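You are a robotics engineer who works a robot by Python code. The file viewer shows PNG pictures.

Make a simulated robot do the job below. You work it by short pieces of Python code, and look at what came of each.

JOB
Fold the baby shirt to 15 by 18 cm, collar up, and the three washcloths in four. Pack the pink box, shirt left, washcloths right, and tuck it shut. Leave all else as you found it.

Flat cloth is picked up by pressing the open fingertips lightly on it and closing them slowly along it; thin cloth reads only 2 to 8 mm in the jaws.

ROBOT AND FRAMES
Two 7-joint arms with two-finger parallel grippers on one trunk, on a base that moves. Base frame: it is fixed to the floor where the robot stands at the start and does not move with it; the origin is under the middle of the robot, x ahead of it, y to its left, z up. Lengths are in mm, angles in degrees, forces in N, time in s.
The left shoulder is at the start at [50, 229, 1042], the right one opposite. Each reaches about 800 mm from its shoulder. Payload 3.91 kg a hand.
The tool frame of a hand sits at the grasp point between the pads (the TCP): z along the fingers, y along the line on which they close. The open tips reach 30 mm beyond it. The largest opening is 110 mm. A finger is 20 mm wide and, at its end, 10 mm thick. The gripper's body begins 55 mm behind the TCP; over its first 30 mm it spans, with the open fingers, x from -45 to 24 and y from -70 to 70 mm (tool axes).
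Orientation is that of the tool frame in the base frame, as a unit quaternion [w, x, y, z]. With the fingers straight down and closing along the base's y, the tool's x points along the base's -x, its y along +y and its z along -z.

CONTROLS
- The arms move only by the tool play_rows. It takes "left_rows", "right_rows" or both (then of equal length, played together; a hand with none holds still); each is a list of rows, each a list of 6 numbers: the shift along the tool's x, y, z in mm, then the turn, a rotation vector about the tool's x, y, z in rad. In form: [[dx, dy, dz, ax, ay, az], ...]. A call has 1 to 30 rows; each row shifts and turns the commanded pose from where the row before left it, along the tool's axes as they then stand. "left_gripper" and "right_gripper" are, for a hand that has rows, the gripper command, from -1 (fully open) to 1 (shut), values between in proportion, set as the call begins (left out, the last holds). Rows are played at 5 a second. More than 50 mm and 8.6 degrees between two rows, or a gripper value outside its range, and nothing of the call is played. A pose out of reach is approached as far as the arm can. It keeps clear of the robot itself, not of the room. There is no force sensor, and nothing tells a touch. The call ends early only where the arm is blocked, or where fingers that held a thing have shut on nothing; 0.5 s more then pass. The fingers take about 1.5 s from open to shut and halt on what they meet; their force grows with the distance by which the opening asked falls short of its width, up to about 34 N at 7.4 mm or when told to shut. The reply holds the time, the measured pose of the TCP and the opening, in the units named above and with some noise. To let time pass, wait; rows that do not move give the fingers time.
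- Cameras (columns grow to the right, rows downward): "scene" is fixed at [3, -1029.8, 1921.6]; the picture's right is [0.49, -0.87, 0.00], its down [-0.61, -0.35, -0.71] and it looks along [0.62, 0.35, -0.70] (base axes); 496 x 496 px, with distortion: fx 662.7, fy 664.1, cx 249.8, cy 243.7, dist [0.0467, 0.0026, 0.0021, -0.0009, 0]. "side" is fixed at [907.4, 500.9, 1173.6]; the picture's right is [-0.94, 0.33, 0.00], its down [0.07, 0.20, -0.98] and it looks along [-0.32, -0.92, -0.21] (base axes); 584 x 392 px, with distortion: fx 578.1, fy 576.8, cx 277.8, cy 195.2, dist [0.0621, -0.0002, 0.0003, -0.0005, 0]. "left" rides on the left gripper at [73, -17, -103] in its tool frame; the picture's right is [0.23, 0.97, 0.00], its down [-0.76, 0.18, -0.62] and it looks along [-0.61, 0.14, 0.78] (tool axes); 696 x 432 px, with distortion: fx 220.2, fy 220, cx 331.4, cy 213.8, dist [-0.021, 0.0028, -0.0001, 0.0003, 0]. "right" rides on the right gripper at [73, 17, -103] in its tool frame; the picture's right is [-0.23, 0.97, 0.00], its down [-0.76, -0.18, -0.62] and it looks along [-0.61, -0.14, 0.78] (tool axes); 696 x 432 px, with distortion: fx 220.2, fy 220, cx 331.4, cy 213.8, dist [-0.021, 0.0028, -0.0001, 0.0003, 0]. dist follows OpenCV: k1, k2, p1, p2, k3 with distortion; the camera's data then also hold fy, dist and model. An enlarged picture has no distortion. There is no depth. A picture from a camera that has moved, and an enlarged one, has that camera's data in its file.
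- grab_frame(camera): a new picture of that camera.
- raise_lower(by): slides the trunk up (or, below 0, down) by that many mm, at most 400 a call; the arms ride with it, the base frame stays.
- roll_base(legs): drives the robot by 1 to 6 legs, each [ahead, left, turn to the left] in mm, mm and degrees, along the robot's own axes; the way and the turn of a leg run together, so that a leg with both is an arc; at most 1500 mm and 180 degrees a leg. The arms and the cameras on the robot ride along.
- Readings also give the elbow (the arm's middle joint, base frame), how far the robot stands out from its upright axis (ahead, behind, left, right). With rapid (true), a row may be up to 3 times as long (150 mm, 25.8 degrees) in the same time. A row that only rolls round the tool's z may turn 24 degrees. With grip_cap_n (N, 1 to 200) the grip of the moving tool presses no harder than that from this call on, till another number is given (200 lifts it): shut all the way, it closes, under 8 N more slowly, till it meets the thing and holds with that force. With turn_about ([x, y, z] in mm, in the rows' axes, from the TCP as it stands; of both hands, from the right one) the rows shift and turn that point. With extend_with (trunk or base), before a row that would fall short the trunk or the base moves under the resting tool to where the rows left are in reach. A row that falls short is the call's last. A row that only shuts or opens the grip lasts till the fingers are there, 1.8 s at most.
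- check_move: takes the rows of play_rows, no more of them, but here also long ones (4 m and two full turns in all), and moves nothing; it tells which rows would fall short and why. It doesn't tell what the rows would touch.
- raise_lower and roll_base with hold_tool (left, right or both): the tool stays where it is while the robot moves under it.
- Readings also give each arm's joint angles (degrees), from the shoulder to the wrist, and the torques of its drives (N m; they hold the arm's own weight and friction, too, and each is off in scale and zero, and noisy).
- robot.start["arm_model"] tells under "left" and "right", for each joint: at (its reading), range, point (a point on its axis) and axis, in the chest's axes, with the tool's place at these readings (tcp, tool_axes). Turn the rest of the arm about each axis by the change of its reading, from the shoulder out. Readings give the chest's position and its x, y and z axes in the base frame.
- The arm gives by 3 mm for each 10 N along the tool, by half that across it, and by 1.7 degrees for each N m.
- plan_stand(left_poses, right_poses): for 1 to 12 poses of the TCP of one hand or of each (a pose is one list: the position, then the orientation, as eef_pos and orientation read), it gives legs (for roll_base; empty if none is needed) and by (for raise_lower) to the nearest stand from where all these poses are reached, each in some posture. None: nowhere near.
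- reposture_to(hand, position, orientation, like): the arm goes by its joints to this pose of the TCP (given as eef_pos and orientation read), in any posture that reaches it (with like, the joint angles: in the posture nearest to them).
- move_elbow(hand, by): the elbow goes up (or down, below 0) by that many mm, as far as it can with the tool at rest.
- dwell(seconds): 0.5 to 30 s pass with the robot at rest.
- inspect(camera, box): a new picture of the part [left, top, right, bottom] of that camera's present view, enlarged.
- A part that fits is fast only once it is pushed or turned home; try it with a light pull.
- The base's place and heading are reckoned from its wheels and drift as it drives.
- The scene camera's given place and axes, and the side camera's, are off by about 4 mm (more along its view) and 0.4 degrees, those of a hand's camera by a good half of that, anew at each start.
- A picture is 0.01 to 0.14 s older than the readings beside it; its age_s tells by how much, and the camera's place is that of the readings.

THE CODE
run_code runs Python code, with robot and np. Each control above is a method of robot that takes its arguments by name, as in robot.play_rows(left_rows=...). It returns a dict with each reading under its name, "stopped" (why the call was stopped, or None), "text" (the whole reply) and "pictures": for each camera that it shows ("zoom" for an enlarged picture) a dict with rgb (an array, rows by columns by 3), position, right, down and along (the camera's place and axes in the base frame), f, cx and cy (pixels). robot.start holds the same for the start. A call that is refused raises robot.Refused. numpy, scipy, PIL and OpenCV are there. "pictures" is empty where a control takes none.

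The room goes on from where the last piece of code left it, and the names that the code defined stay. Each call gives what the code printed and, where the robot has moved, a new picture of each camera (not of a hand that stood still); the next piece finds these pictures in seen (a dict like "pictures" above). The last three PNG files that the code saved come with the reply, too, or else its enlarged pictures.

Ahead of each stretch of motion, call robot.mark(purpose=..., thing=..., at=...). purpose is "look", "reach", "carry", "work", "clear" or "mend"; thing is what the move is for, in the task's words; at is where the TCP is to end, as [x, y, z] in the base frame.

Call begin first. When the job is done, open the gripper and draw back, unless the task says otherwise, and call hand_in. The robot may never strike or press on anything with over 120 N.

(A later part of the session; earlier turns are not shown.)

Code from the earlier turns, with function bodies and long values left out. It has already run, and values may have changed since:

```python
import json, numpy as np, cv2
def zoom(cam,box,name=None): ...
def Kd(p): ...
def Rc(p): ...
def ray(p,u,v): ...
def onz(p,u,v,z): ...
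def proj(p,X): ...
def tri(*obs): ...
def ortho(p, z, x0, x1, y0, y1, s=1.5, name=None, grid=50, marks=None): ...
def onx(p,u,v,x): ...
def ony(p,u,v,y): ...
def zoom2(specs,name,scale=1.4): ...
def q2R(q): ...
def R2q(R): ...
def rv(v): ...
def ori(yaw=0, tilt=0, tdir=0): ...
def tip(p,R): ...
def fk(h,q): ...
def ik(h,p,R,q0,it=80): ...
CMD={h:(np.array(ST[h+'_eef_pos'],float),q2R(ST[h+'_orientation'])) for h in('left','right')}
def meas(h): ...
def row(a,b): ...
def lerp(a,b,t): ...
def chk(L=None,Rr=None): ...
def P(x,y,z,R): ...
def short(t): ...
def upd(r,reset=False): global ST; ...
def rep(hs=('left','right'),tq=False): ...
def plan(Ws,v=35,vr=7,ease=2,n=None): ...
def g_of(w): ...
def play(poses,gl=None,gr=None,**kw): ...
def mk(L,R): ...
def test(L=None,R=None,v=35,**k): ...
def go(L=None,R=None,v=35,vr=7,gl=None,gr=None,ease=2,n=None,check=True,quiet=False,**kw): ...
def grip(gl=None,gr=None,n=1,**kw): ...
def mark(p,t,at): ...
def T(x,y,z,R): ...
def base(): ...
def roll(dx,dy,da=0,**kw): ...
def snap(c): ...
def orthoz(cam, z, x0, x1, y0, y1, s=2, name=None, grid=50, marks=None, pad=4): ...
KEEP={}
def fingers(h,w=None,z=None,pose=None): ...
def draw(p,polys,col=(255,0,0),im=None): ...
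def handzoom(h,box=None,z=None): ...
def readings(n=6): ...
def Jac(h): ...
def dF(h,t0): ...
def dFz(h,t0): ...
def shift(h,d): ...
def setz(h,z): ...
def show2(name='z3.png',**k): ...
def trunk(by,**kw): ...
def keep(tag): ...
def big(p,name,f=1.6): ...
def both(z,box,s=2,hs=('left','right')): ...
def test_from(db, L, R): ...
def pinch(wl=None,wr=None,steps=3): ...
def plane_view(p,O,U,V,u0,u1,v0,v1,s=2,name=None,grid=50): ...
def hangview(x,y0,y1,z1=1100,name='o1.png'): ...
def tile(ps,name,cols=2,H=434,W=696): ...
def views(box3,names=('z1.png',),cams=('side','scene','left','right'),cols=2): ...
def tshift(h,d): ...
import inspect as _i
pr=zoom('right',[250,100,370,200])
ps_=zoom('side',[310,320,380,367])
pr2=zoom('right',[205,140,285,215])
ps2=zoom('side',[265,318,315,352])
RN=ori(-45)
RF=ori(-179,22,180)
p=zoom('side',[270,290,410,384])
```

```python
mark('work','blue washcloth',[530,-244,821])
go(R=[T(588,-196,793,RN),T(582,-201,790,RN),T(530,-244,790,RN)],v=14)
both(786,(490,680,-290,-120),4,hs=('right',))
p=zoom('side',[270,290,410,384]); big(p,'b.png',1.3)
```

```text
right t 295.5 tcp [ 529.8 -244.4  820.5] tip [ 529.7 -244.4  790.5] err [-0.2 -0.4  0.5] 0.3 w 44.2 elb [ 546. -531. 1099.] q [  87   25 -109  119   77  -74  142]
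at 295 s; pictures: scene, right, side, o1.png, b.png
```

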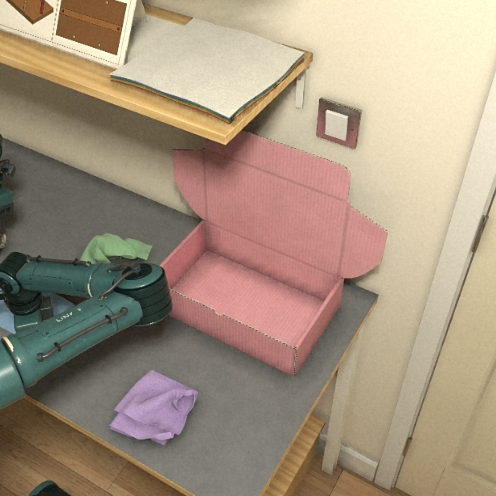

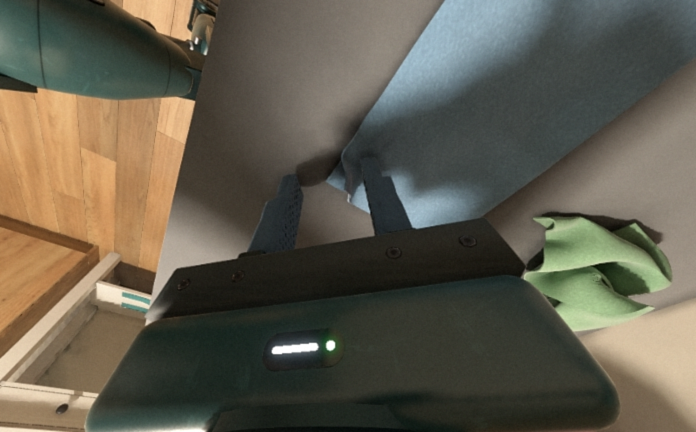

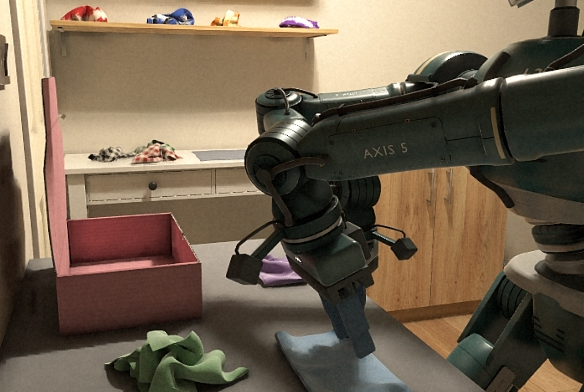

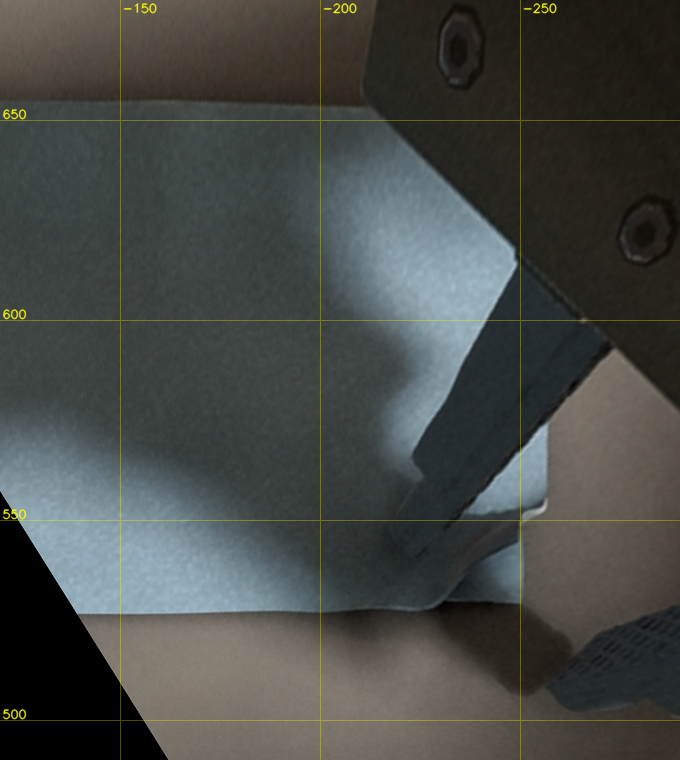

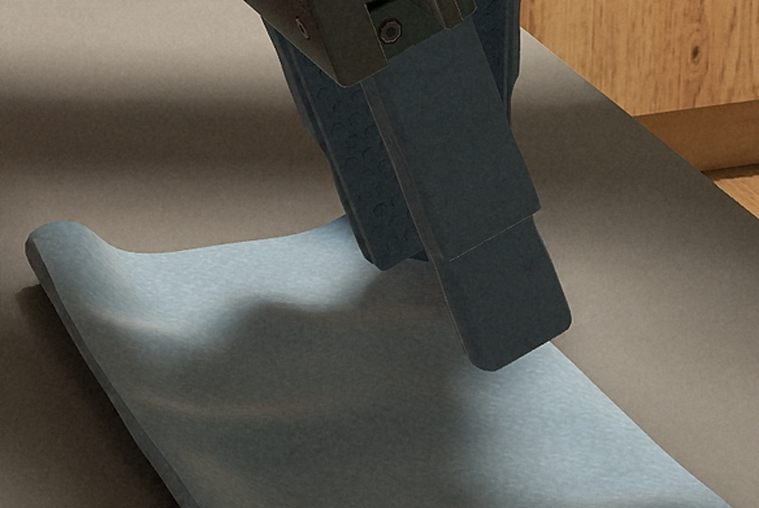

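```python
mark('reach','blue washcloth',[652,-240,840])
Rc=CMD['right']
go(L=[T(650,-120,870,RF),T(646,-215,835,RF),T(642,-240,812,RF)],R=[T(530,-244,790,RN),T(533,-241,790,RN),T(537,-237,790,RN)],v=32)
both(786,(490,690,-300,-160),4)
p=zoom('side',[250,290,390,384]); big(p,'b.png',1.3)
```

```text
left t 297.9 tcp [ 652.7 -240.1  839.5] tip [ 641.5 -240.   811.7] err [-0.5 -0.1 -0.3] 0.3 w 35.9 elb [ 556.   -4. 1095.] q [  86   -5 -107   55  115  -86 -123] 
right t 297.9 tcp [ 537.  -236.6  820.3] tip [ 536.9 -236.6  790.3] err [0.  0.4 0.3] 0.3 w 44.2 elb [ 549. -523. 1100.] q [  87   23 -109  116   79  -73  141] 
Traceback (most recent call last):
  File "code97", line 4, in <module>
    both(786,(490,690,-300,-160),4)
    ~~~~^^^^^^^^^^^^^^^^^^^^^^^^^^^
  File "code30", line 6, in both
    for h,n in zip(hs,('o1.png','o2.png')): orthoz(h,z,*box,s,n)
                                            ~~~~~~^^^^^^^^^^^^^^
  File "code11", line 8, in orthoz
    uv=proj(p,g);uv=uv[uv[:,0]>-5000]
  File "code3", line 19, in proj
    c=(X-np.array(p['position']))@Rc(p).T
                                  ~~^^^
TypeError: 'tuple' object is not callable
at 298 s; pictures: scene, right, left, side
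```

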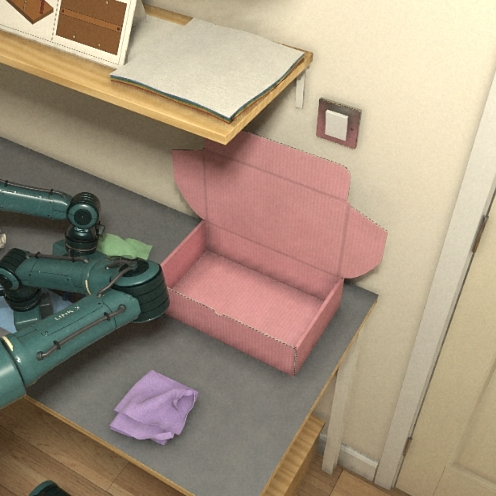

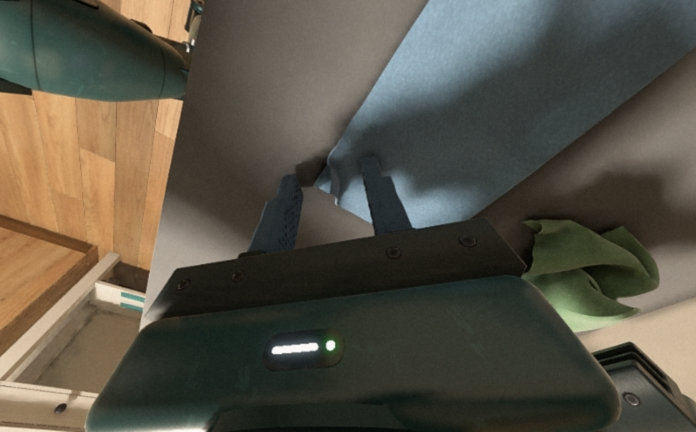

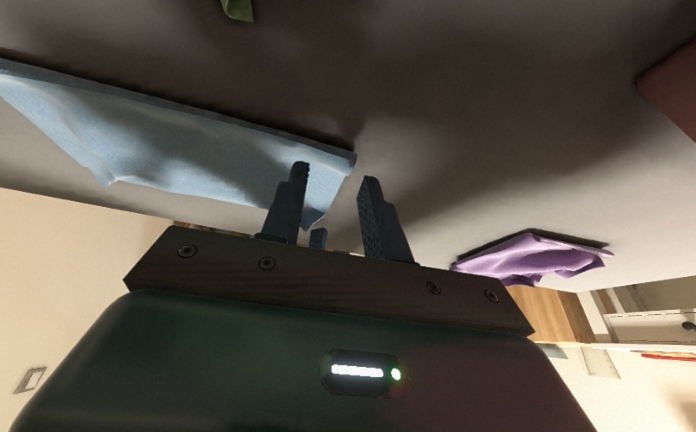

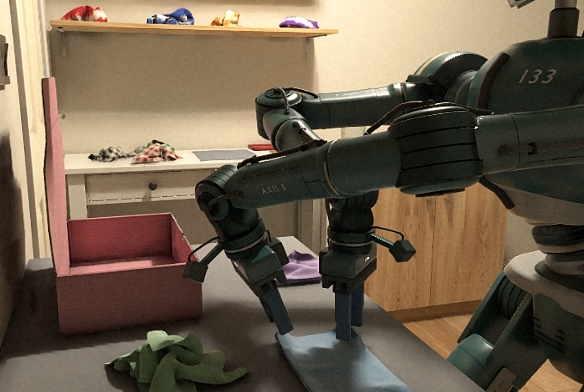

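```python
def Rc(p): return np.array([p['right'],p['down'],p['along']],float)
print(proj(KEEP['dog'][0],np.array([560.5,-222.6,800.2])))
both(786,(490,690,-300,-160),4)
pl=zoom('left',[280,120,400,240]); ps_=zoom('side',[260,300,380,380]); tile([pl,ps_],'b.png')
```

```text
[[375.0282388  281.72357056]]
at 298 s; pictures: o1.png, o2.png, b.png
```

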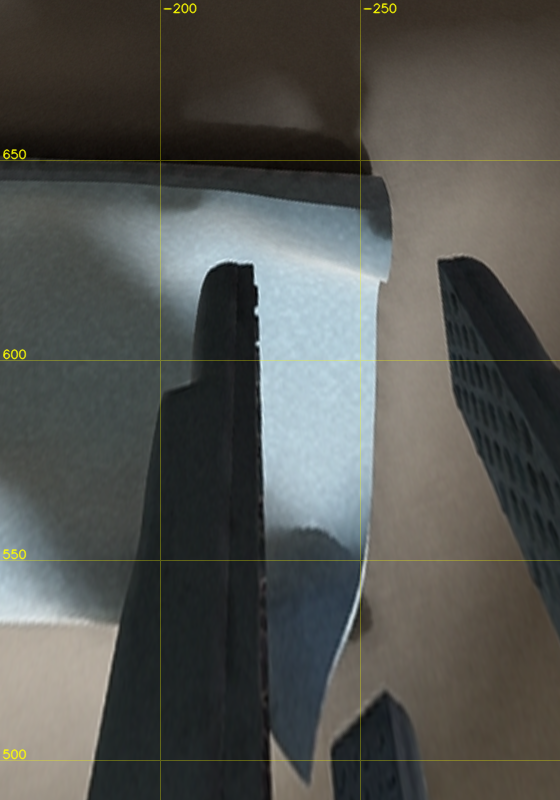

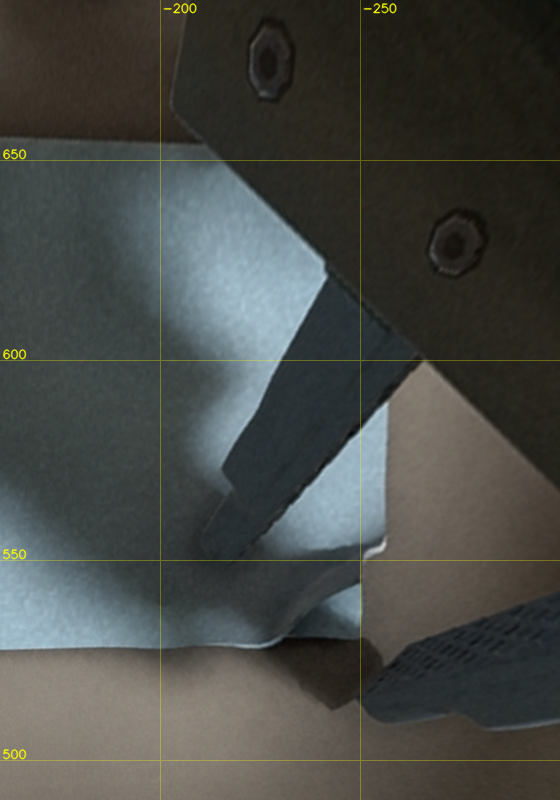

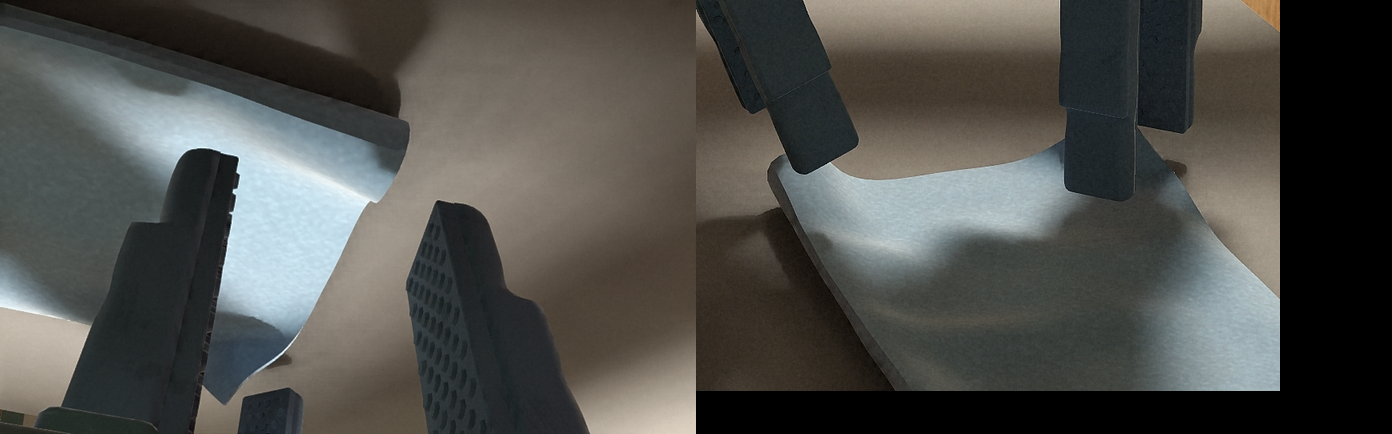

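```python
import dis
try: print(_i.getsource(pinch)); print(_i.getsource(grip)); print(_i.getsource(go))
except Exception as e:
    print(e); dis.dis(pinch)
```

```text
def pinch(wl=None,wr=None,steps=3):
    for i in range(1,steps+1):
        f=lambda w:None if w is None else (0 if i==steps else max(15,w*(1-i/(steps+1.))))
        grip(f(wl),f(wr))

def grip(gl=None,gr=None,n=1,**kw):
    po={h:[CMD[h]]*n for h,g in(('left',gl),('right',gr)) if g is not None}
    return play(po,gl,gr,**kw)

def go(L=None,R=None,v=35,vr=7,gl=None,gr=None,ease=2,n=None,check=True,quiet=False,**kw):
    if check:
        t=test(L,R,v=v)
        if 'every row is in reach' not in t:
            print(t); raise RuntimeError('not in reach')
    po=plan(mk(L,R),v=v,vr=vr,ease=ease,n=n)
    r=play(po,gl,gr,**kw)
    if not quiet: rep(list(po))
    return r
at 298 s; pictures: none, as the robot has not moved
```

```python
mark('reach','blue washcloth',[653,-241,810])
go(L=[T(642,-241,782,RF)],R=[T(539,-237.5,780,RN)],v=14)
mark('work','blue washcloth',[653,-236,835])
pinch(36,44,4)
rep()
go(L=[T(642,-238,806,RF)],R=[T(539,-234,804,RN)],v=14)
pl=zoom('left',[250,110,430,240]); pr=zoom('right',[250,110,430,240]); ps_=zoom('side',[260,290,400,384]); pc=zoom('scene',[0,240,110,350]); tile([pl,pr,ps_,pc],'b.png')
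```

```text
left t 299.2 tcp [ 653.4 -240.3  811.9] tip [ 642.3 -240.1  784. ] err [0.2 0.7 2.1] 0.6 w 36.0 elb [ 553.  -13. 1081.] q [  84   -6 -109   52  115  -84 -126] 
right t 299.2 tcp [ 538.8 -237.4  811.5] tip [ 538.8 -237.3  781.5] err [-0.2  0.1  1.5] 0.2 w 44.1 elb [ 549. -523. 1095.] q [  86   23 -110  116   77  -72  141] 
left t 302.3 tcp [ 653.4 -240.8  811.3] tip [ 642.2 -240.8  783.5] err [0.2 0.2 1.5] 0.1 w 3.9 elb [ 553.  -12. 1080.] q [  84   -6 -109   52  115  -84 -126] 
right t 302.3 tcp [ 540.6 -236.9  811.7] tip [ 540.6 -236.8  781.7] err [1.6 0.6 1.7] 0.2 w 2.2 elb [ 549. -523. 1095.] q [  86   23 -109  115   77  -73  141] 
left t 303.2 tcp [ 652.6 -237.9  833.6] tip [ 641.4 -237.9  805.8] err [-0.6  0.1 -0.2] 0.1 w 2.4 elb [ 556.   -2. 1092.] q [  86   -4 -107   56  115  -86 -124] 
right t 303.2 tcp [ 539.3 -234.6  834.6] tip [ 539.4 -234.5  804.6] err [ 0.3 -0.6  0.6] 0.3 w 2.2 elb [ 549. -524. 1106.] q [  88   23 -107  117   80  -75  141]
at 303 s; pictures: scene, right, left, side, b.png
```

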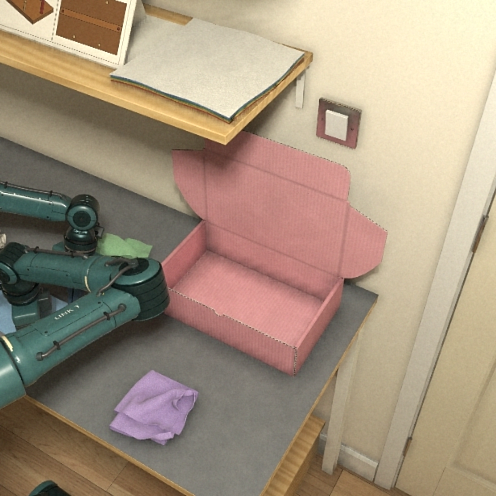

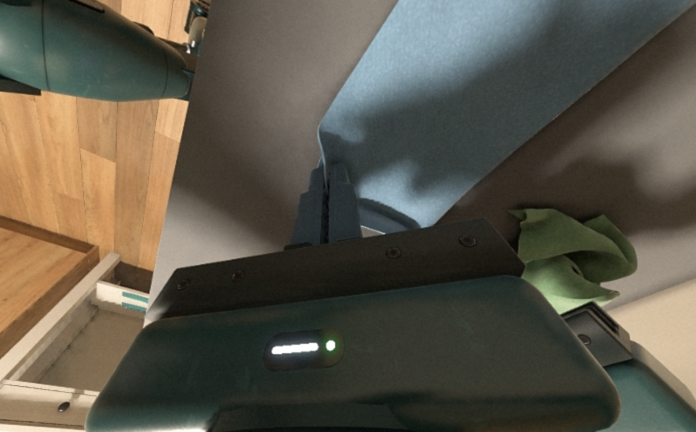

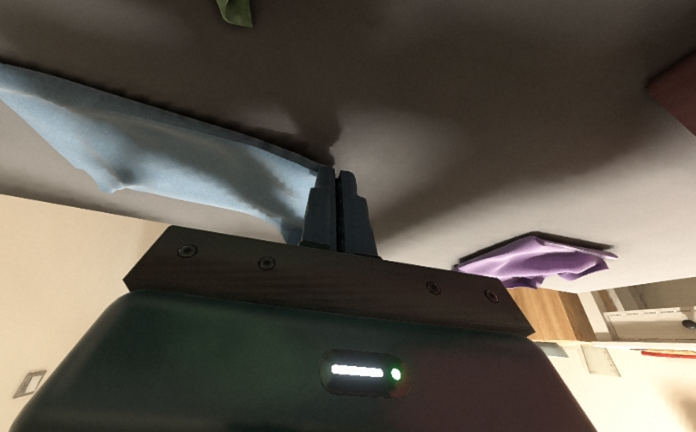

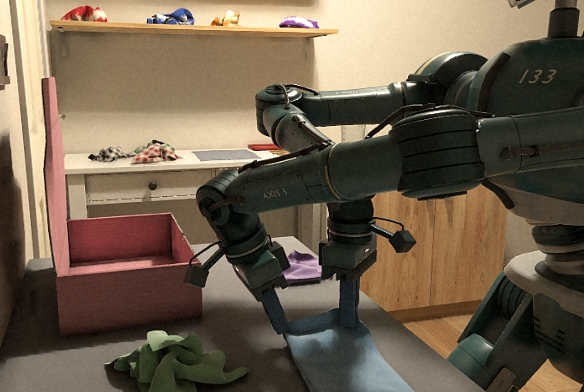

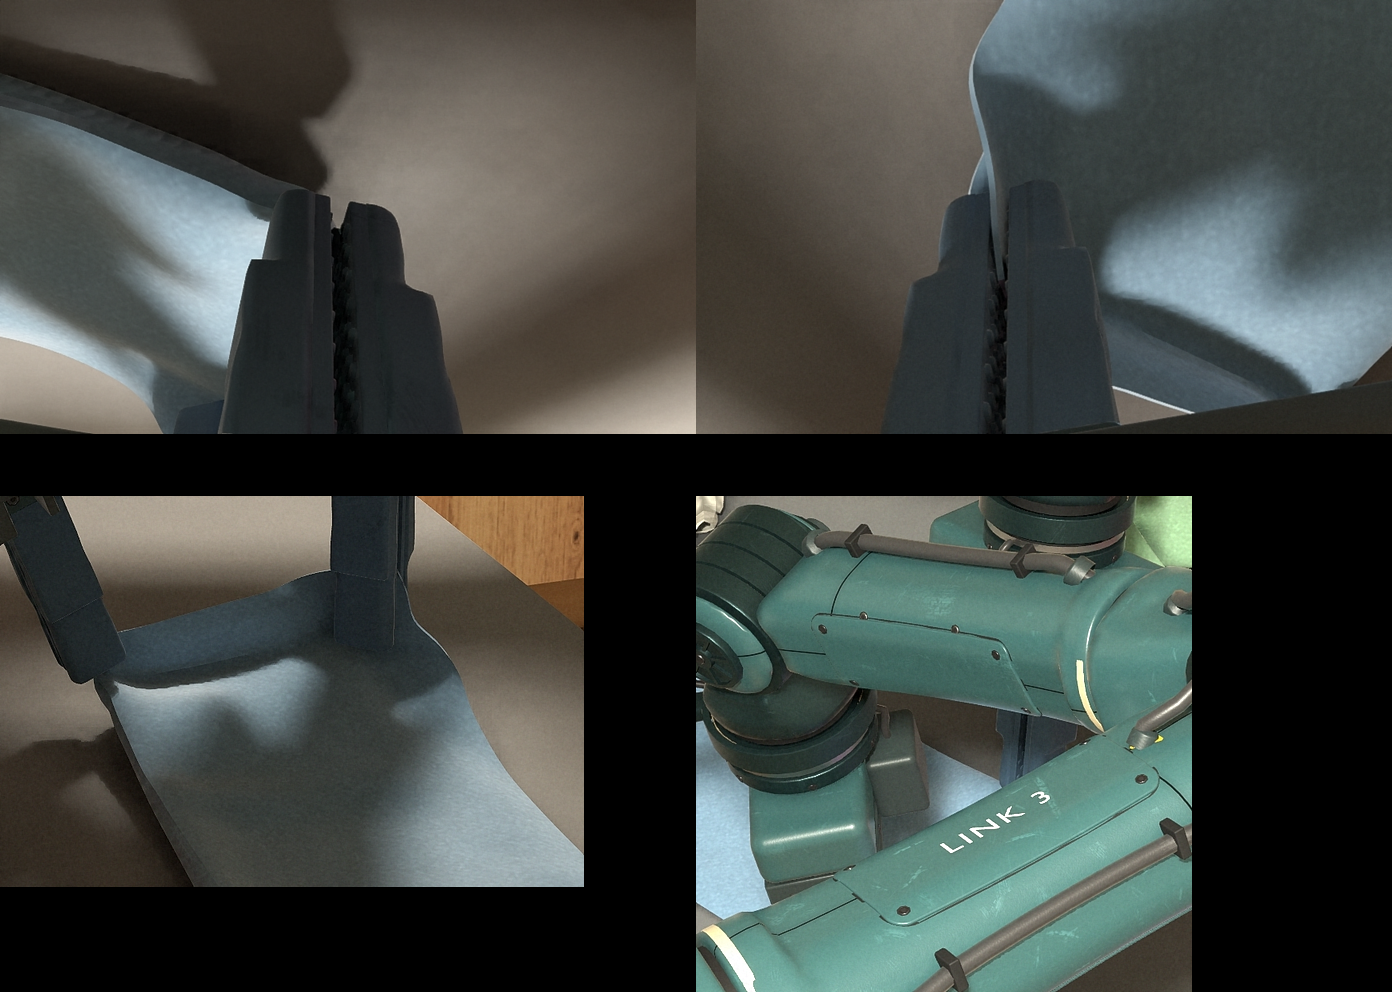

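```python
import cv2
from PIL import Image
def overlay(p,lines,name,f=1.8,gain=1.6):
    im=np.clip(p['rgb'].astype(float)*gain,0,255).astype(np.uint8)
    im=cv2.resize(im,None,fx=f,fy=f,interpolation=cv2.INTER_CUBIC)
    for ln in lines:
        ln=np.array(ln,float); pts=np.concatenate([np.linspace(a,b,12) for a,b in zip(ln[:-1],ln[1:])]) if len(ln)>1 else ln
        uv=proj(p,pts)*f
        for q in uv: cv2.circle(im,(int(q[0]),int(q[1])),2,(255,255,0),-1)
    Image.fromarray(im).save(name)
pr=zoom('right',[270,100,400,230])
overlay(pr,[[(529,-160,783),(530,-250,783),(640,-255,783)]],'a.png')
pl=zoom('left',[250,120,380,250])
overlay(pl,[[(533,-160,783),(533,-250,783),(652,-254,783),(652,-160,783)]],'b.png')
pc=zoom('scene',[45,270,105,330])
overlay(pc,[[(525,-160,783),(525,-250,783),(644,-254,783),(644,-160,783)]],'c.png',gain=1)
```

```text
at 303 s; pictures: a.png, b.png, c.png
```

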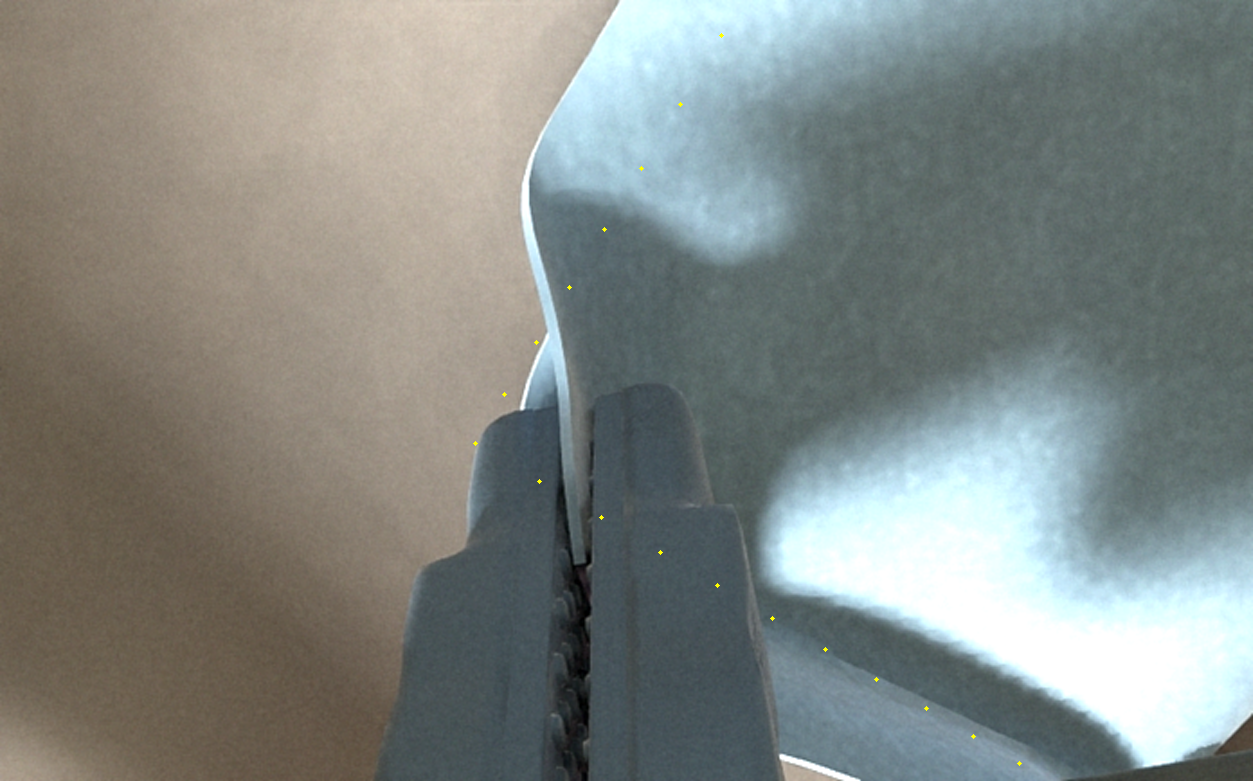

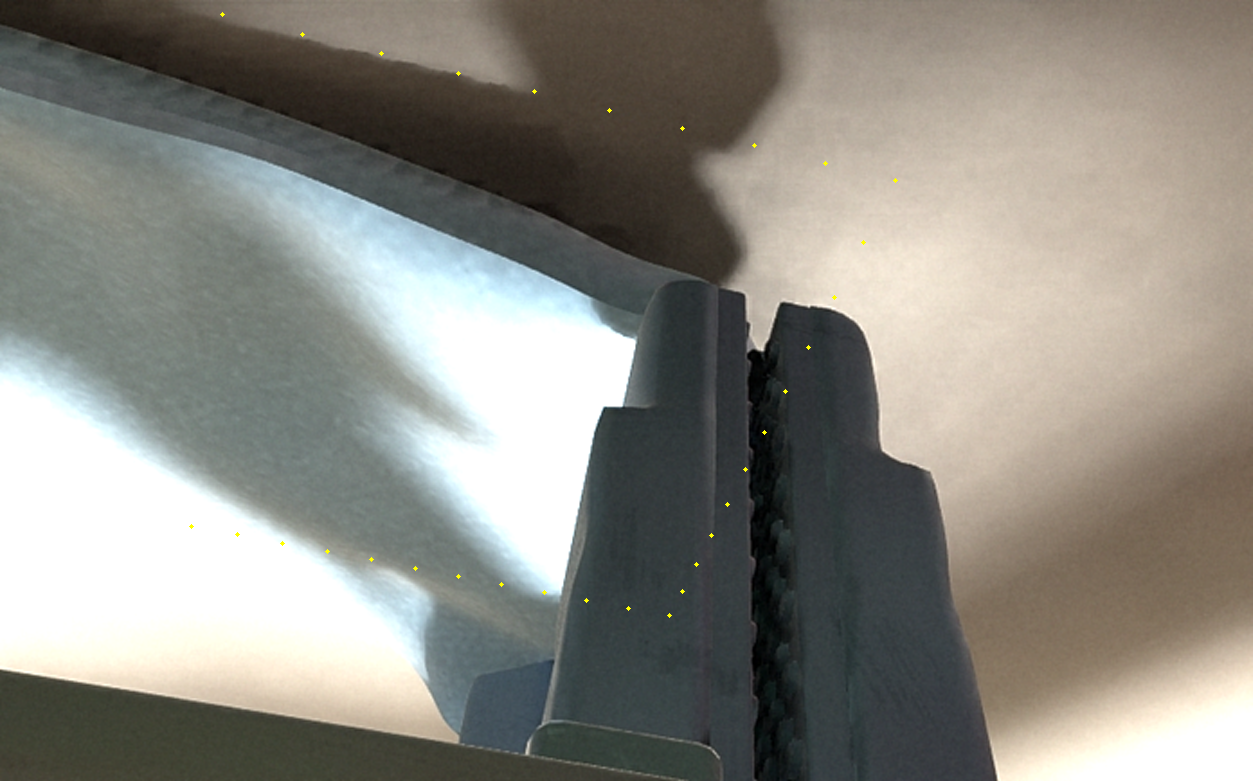

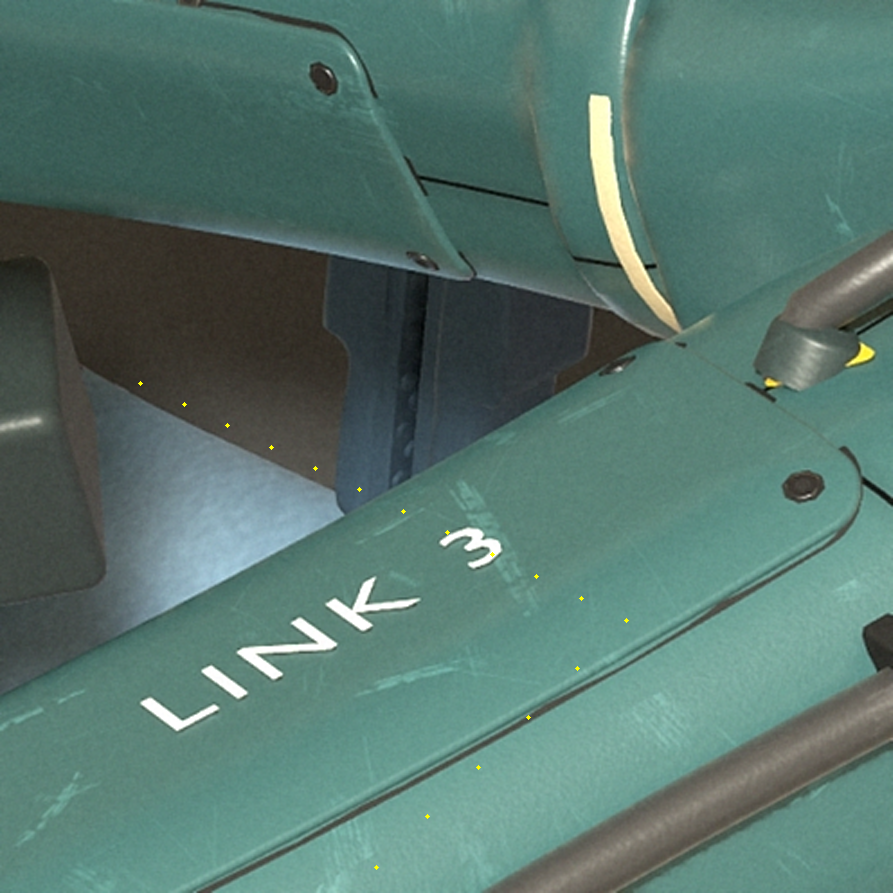

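```python
RN2=ori(-45,7,45)
mark('mend','blue washcloth',[536,-238,820])
go(L=[T(648,-238,794,RF)],R=[T(555,-220,790,RN2)],v=14,quiet=True)
go(R=[T(539,-236,792,RN2)],gr=44,n=2)
both(783,(490,620,-290,-180),6,hs=('right',))
pr=zoom('right',[260,100,400,230]); overlay(pr,[],'a.png',f=1.3)
ps_=zoom('side',[260,290,400,384]); big(ps_,'b.png',1.3)
```

```text
right t 305.0 tcp [ 536.4 -238.6  822.7] tip [ 538.9 -236.   792.9] err [-0.  -0.   0.9] 0.2 w 44.3 elb [ 542. -542. 1099.] q [  87   27 -110  122   70  -70  145]
at 305 s; pictures: scene, right, left, side, o1.png, a.png, b.png
```

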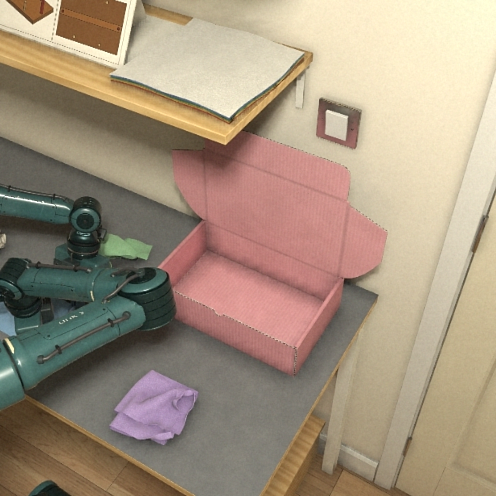

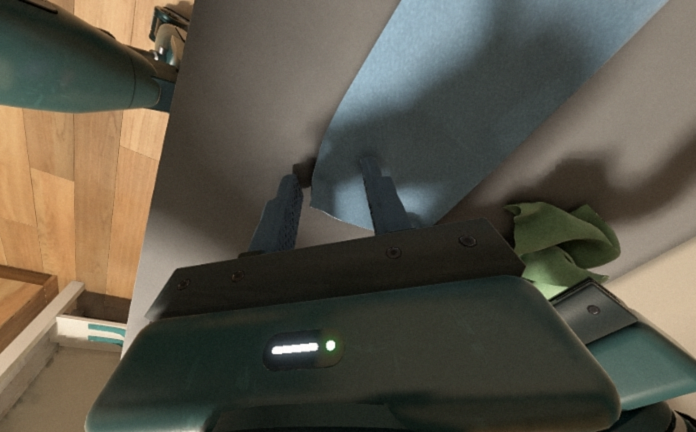

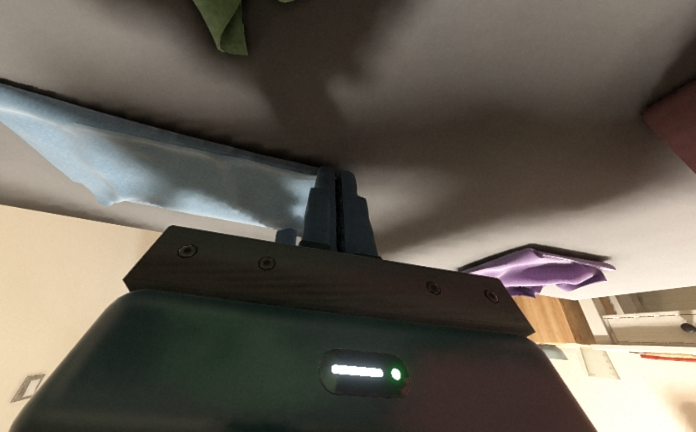

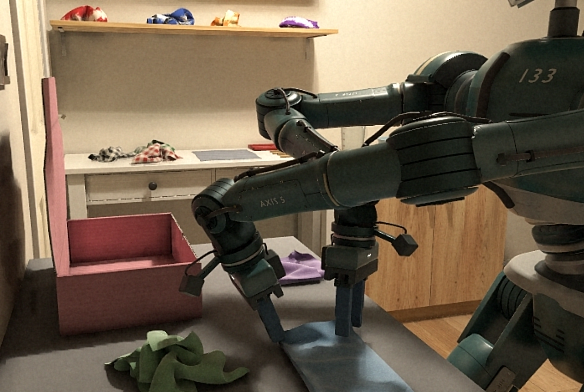

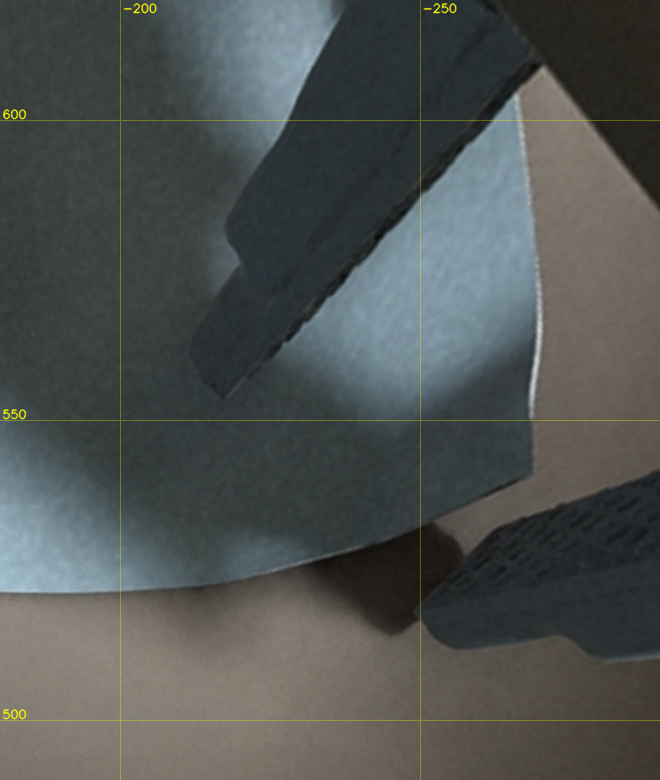

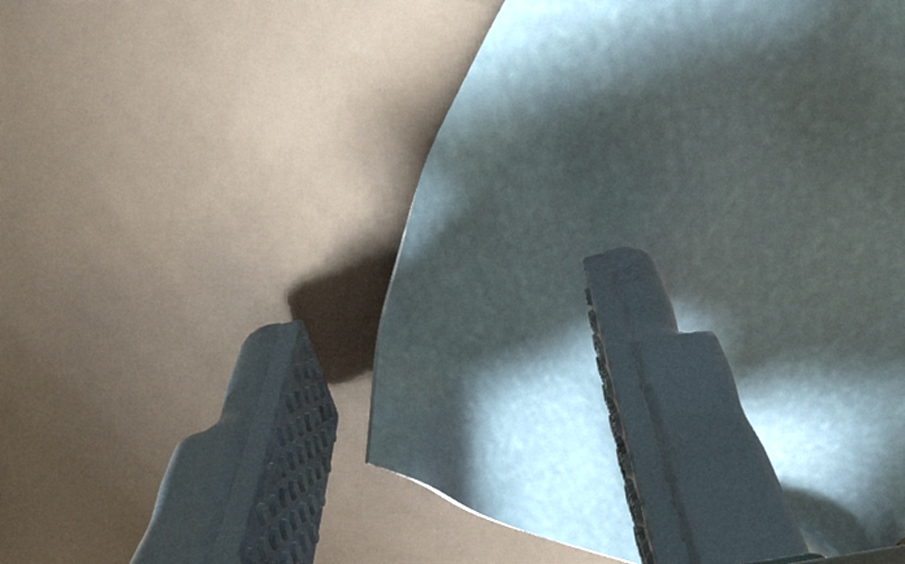

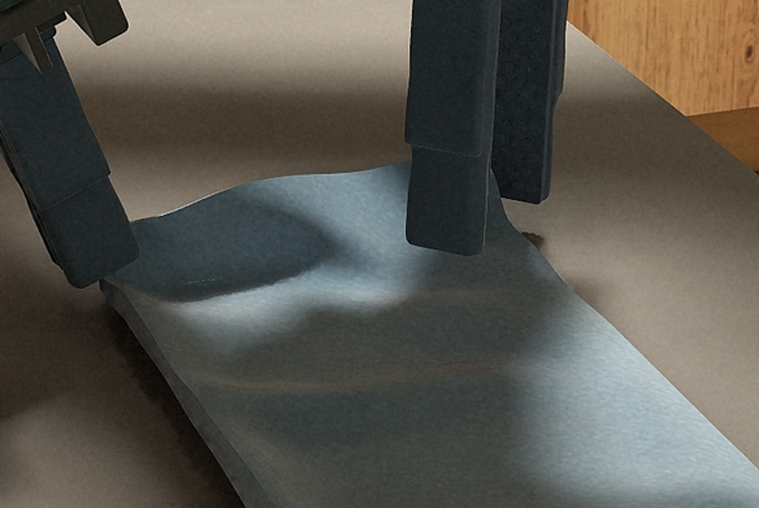

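```python
mark('mend','blue washcloth',[551,-223,809])
go(R=[T(540,-235,778.5,RN2)],v=12)
def scoop(h,w0,dirv,ws=(36,28,20,14,0),dz=0,frac=1.0):
    p0,R0=CMD[h]; p0=p0.copy(); d=np.array([dirv[0],dirv[1],0.]); d/=np.linalg.norm(d)
    for w in ws:
        p=p0+d*frac*(w0-max(w,4))/2+np.array([0,0,dz*(w0-w)/w0])
        play({h:[(p,R0)]},w if h=='left' else None,w if h=='right' else None)
scoop('right',44,(1,1))
rep()
go(L=[T(648,-234,810,RF)],R=[T(552,-219,808,RN2)],v=14)
pr=zoom('right',[260,100,400,230]); overlay(pr,[[(529,-160,783),(530,-250,783),(640,-255,783)]],'a.png',f=1.3)
ps_=zoom('side',[260,290,400,384]); big(ps_,'b.png',1.3)
```

```text
right t 305.9 tcp [ 537.5 -238.1  813.1] tip [ 540.  -235.7  783.3] err [ 0.1 -0.5  4.8] 0.5 w 44.4 elb [ 543. -538. 1093.] q [  86   26 -110  120   69  -70  145] 
STOPPED: stopped in row 1 (right hand): the held thing left the tool; the commanded pose is now the measured one
t: 308.8
left_eef_pos: [658.9, -237.2, 821.9]
left_orientation: [-0.001, 0.982, 0.008, -0.19]
left_grip_width: 2.4
left_joint angles: [84.2, -5.4, -107.7, 52.0, 114.3, -85.6, -126.0]
left_joint torques: [15.84, -0.59, 4.53, -0.23, 0.14, -0.17, -0.01]
left_elbow: [554.0, -8.0, 1084.0]
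right_eef_pos: [545.3, -230.2, 811.4]
right_orientation: [0.023, 0.384, 0.922, 0.046]
right_grip_width: 19.2
right_joint angles: [85.4, 24.4, -109.4, 117.7, 70.7, -70.1, 143.8]
right_joint torques: [11.04, -0.5, 4.3, 1.02, 0.2, -0.2, -0.01]
right_elbow: [546.0, -528.9, 1091.0]
right joints allow a turn about the t
Traceback (most recent call last):
  File "code103", line 8, in <module>
    scoop('right',44,(1,1))
    ~~~~~^^^^^^^^^^^^^^^^^^
  File "code103", line 7, in scoop
    play({h:[(p,R0)]},w if h=='left' else None,w if h=='right' else None)
    ~~~~^^^^^^^^^^^^^^^^^^^^^^^^^^^^^^^^^^^^^^^^^^^^^^^^^^^^^^^^^^^^^^^^^
  File "code10", line 57, in play
    raise RuntimeError('stopped')
RuntimeError: stopped
at 309 s; pictures: scene, right, side
```

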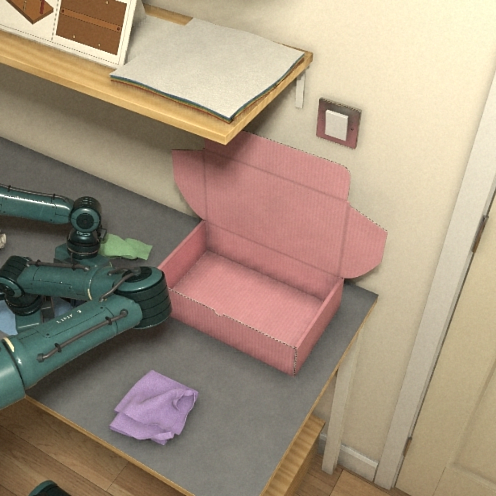

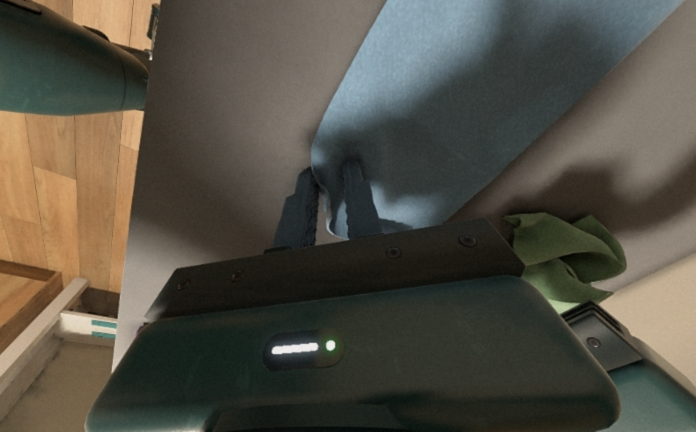

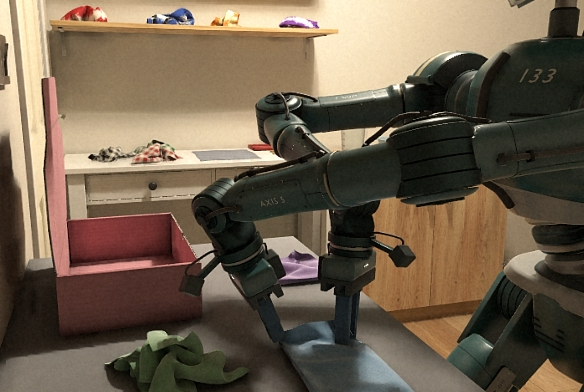

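```python
rep(); print(CMD['right'])
pr=zoom('right',[280,130,390,240]); overlay(pr,[[(529,-160,781),(530,-250,781),(640,-255,781)]],'a.png',f=1.6,gain=2)
ps_=zoom('side',[310,300,380,360]); big(ps_,'b.png',1.3)
```

```text
left t 308.8 tcp [ 658.9 -237.2  821.9] tip [ 647.7 -237.2  794.1] err [-0.3  0.8  0.1] 0.1 w 2.4 elb [ 554.   -8. 1084.] q [  84   -5 -108   52  114  -86 -126] 
right t 308.8 tcp [ 545.3 -230.2  811.4] tip [ 547.6 -228.2  781.6] err [0. 0. 0.] 0.0 w 19.2 elb [ 546. -529. 1091.] q [  85   24 -109  118   71  -70  144] 
(array([ 545.3, -230.2,  811.4]), array([[-0.70408474,  0.70584942,  0.07772562],
       [ 0.71008064,  0.70091133,  0.06714758],
       [-0.00708269,  0.10246904, -0.99471098]]))
at 309 s; pictures: a.png, b.png
```

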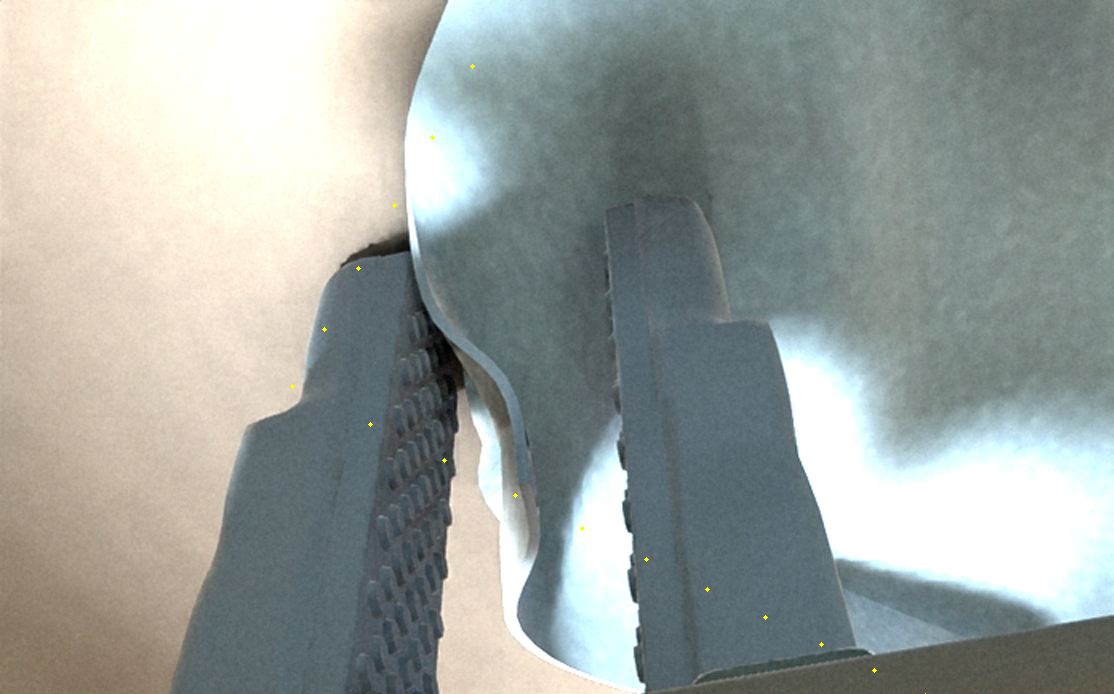

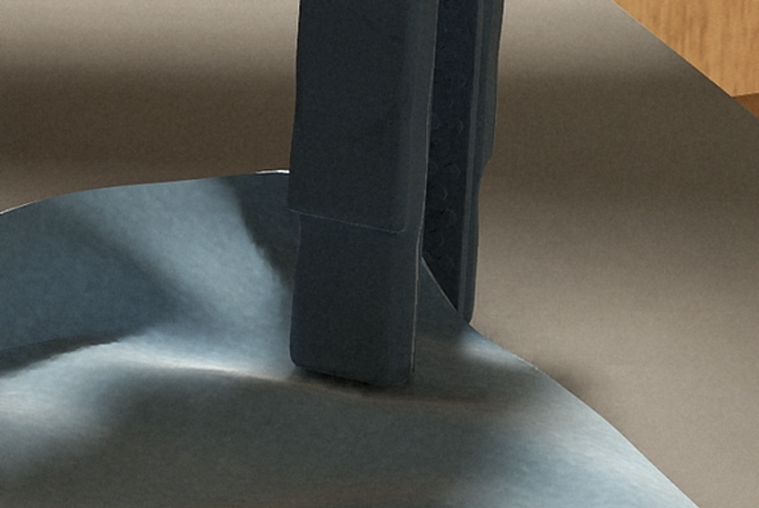

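```python
mark('work','blue washcloth',[551,-220,838])
scoop('right',19,(1,1),ws=(0,),dz=-0.7,frac=0.7)
grip(None,0)
rep()
go(L=[T(648,-234,810,RF)],R=[T(551,-219,808,RN2)],v=14)
pr=zoom('right',[260,100,400,230]); overlay(pr,[[(529,-160,783),(530,-250,783),(640,-255,783)]],'a.png',f=1.3)
ps_=zoom('side',[260,290,400,384]); big(ps_,'b.png',1.3)
```

```text
left t 310.1 tcp [ 658.7 -237.5  821.9] tip [ 647.5 -237.5  794.1] err [-0.5  0.5  0.1] 0.1 w 2.4 elb [ 554.   -9. 1084.] q [  84   -5 -108   52  114  -86 -126] 
right t 310.1 tcp [ 548.  -226.8  811.4] tip [ 550.4 -224.7  781.6] err [-1.  -0.3  0.7] 0.1 w 2.8 elb [ 547. -527. 1090.] q [  85   24 -109  117   71  -70  144] 
left t 311.0 tcp [ 658.9 -233.7  838.1] tip [ 647.7 -233.7  810.3] err [-0.3  0.3  0.3] 0.1 w 2.4 elb [ 5.560e+02 -1.000e+00  1.093e+03] q [  86   -4 -107   54  115  -87 -125] 
right t 311.0 tcp [ 547.6 -222.6  837.9] tip [ 550.2 -220.   808.1] err [-0.8 -1.   0.1] 0.3 w 2.8 elb [ 547. -529. 1103.] q [  88   24 -106  119   74  -72  143]
at 311 s; pictures: scene, right, left, side, a.png, b.png
```

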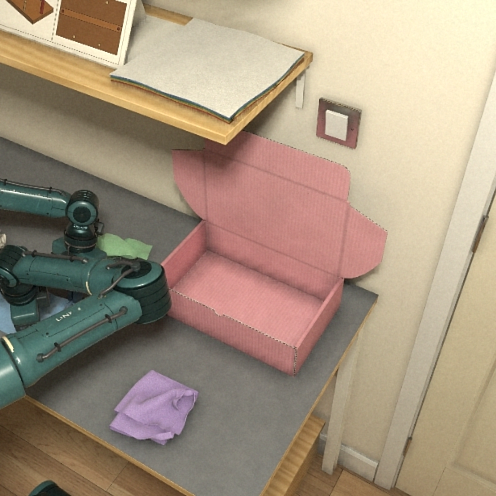

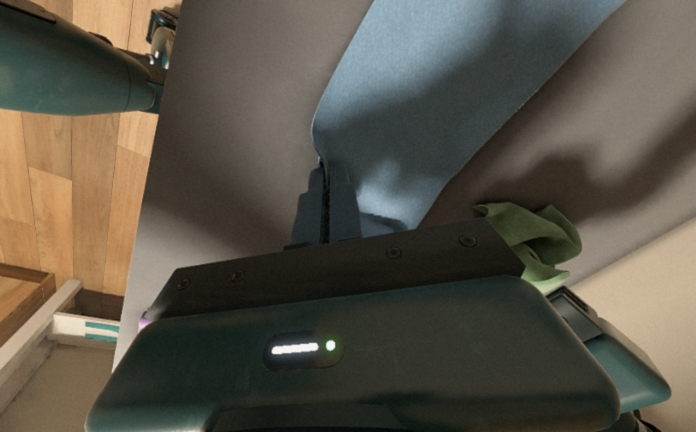

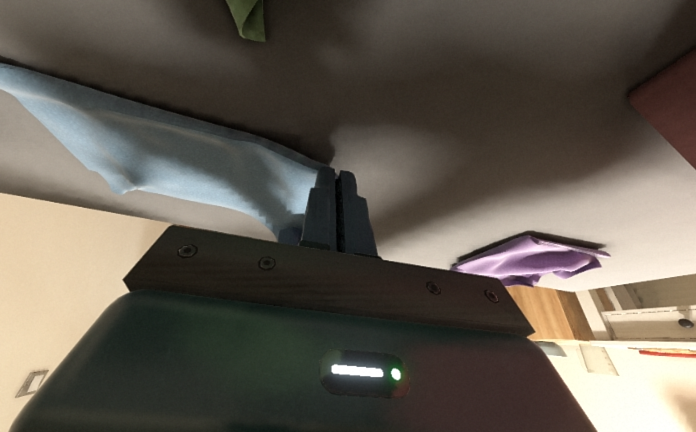

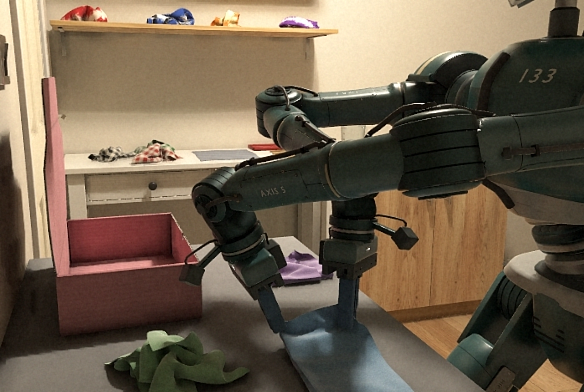

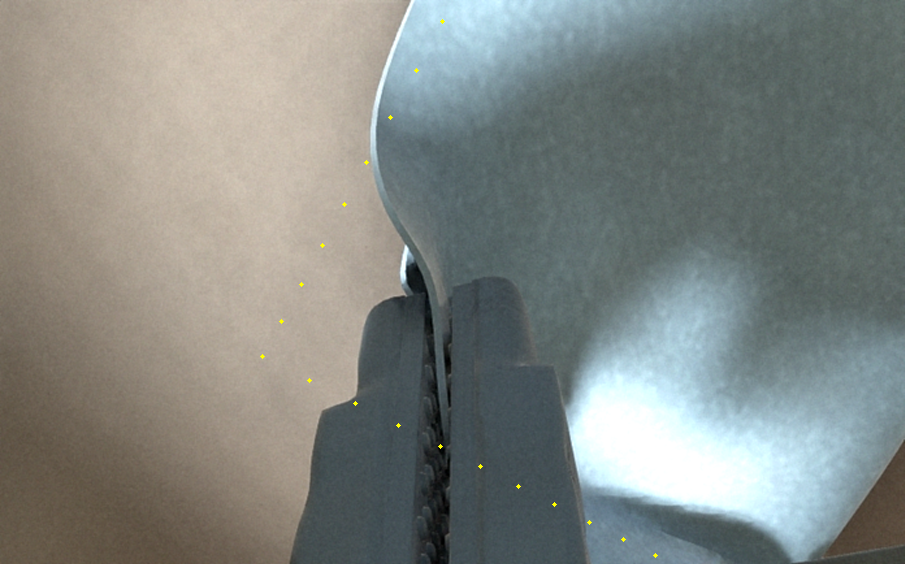

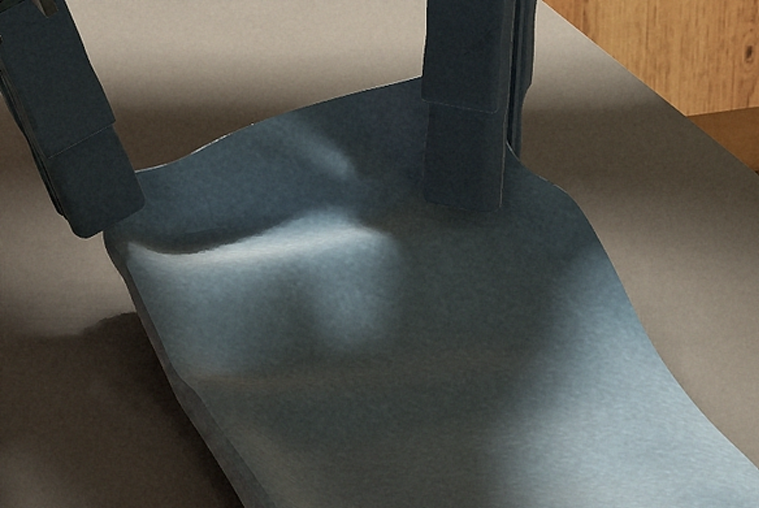

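```python
RNa=ori(-22,10,20); RNb=ori(0,16,0); RNc=ori(25,25,-30); RNd=ori(42,32,-48)
RFc=ori(-179,27,-150); RFd=ori(-179,34,-128)
Lp=[T(648,-205,853,RF),T(648,-135,882,RF)]; Rp=[T(550,-194,848,RNa),T(550,-133,873,RNb)]
print(test(Lp+[T(648,-60,858,RFc),T(648,-18,795,RFd)],Rp+[T(550,-66,850,RNc),T(550,-30,795,RNd)]))
mark('work','blue washcloth',[542,-133,902])
go(L=Lp,R=Rp,v=26)
ps_=zoom('side',[250,250,430,392]); big(ps_,'b.png',1.3)
pr=zoom('right',[200,20,480,260]); overlay(pr,[],'a.png',f=1.3,gain=1.3)
```

```text
right hand would fall short: row 14, 15, 16 (row 14: joint 2 at its end (1 is at the shoulder); short by 7.0 mm and 2.0 degrees; no clear posture reaches the last pose from here; it does with the base 71.0 mm ahead and 71.0 to the left; it does with the tool turned by [11.0, 10.0, 0.0] degrees about the base axes; with extend_with the robot looks for a place from which the rows are in reach)
left t 313.3 tcp [ 658.8 -134.4  909.4] tip [ 647.6 -134.5  881.6] err [-0.4  0.6 -0.4] 0.2 w 2.4 elb [ 552.  102. 1142.] q [  95   15 -104   74  117  -91 -124] 
right t 313.3 tcp [ 540.4 -134.1  902.2] tip [ 548.8 -134.   873.4] err [-1.3 -1.1  0.4] 0.5 w 2.8 elb [ 563. -414. 1165.] q [  99    3 -104  113   78  -80  112]
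at 313 s; pictures: scene, right, left, side, b.png, a.png
```

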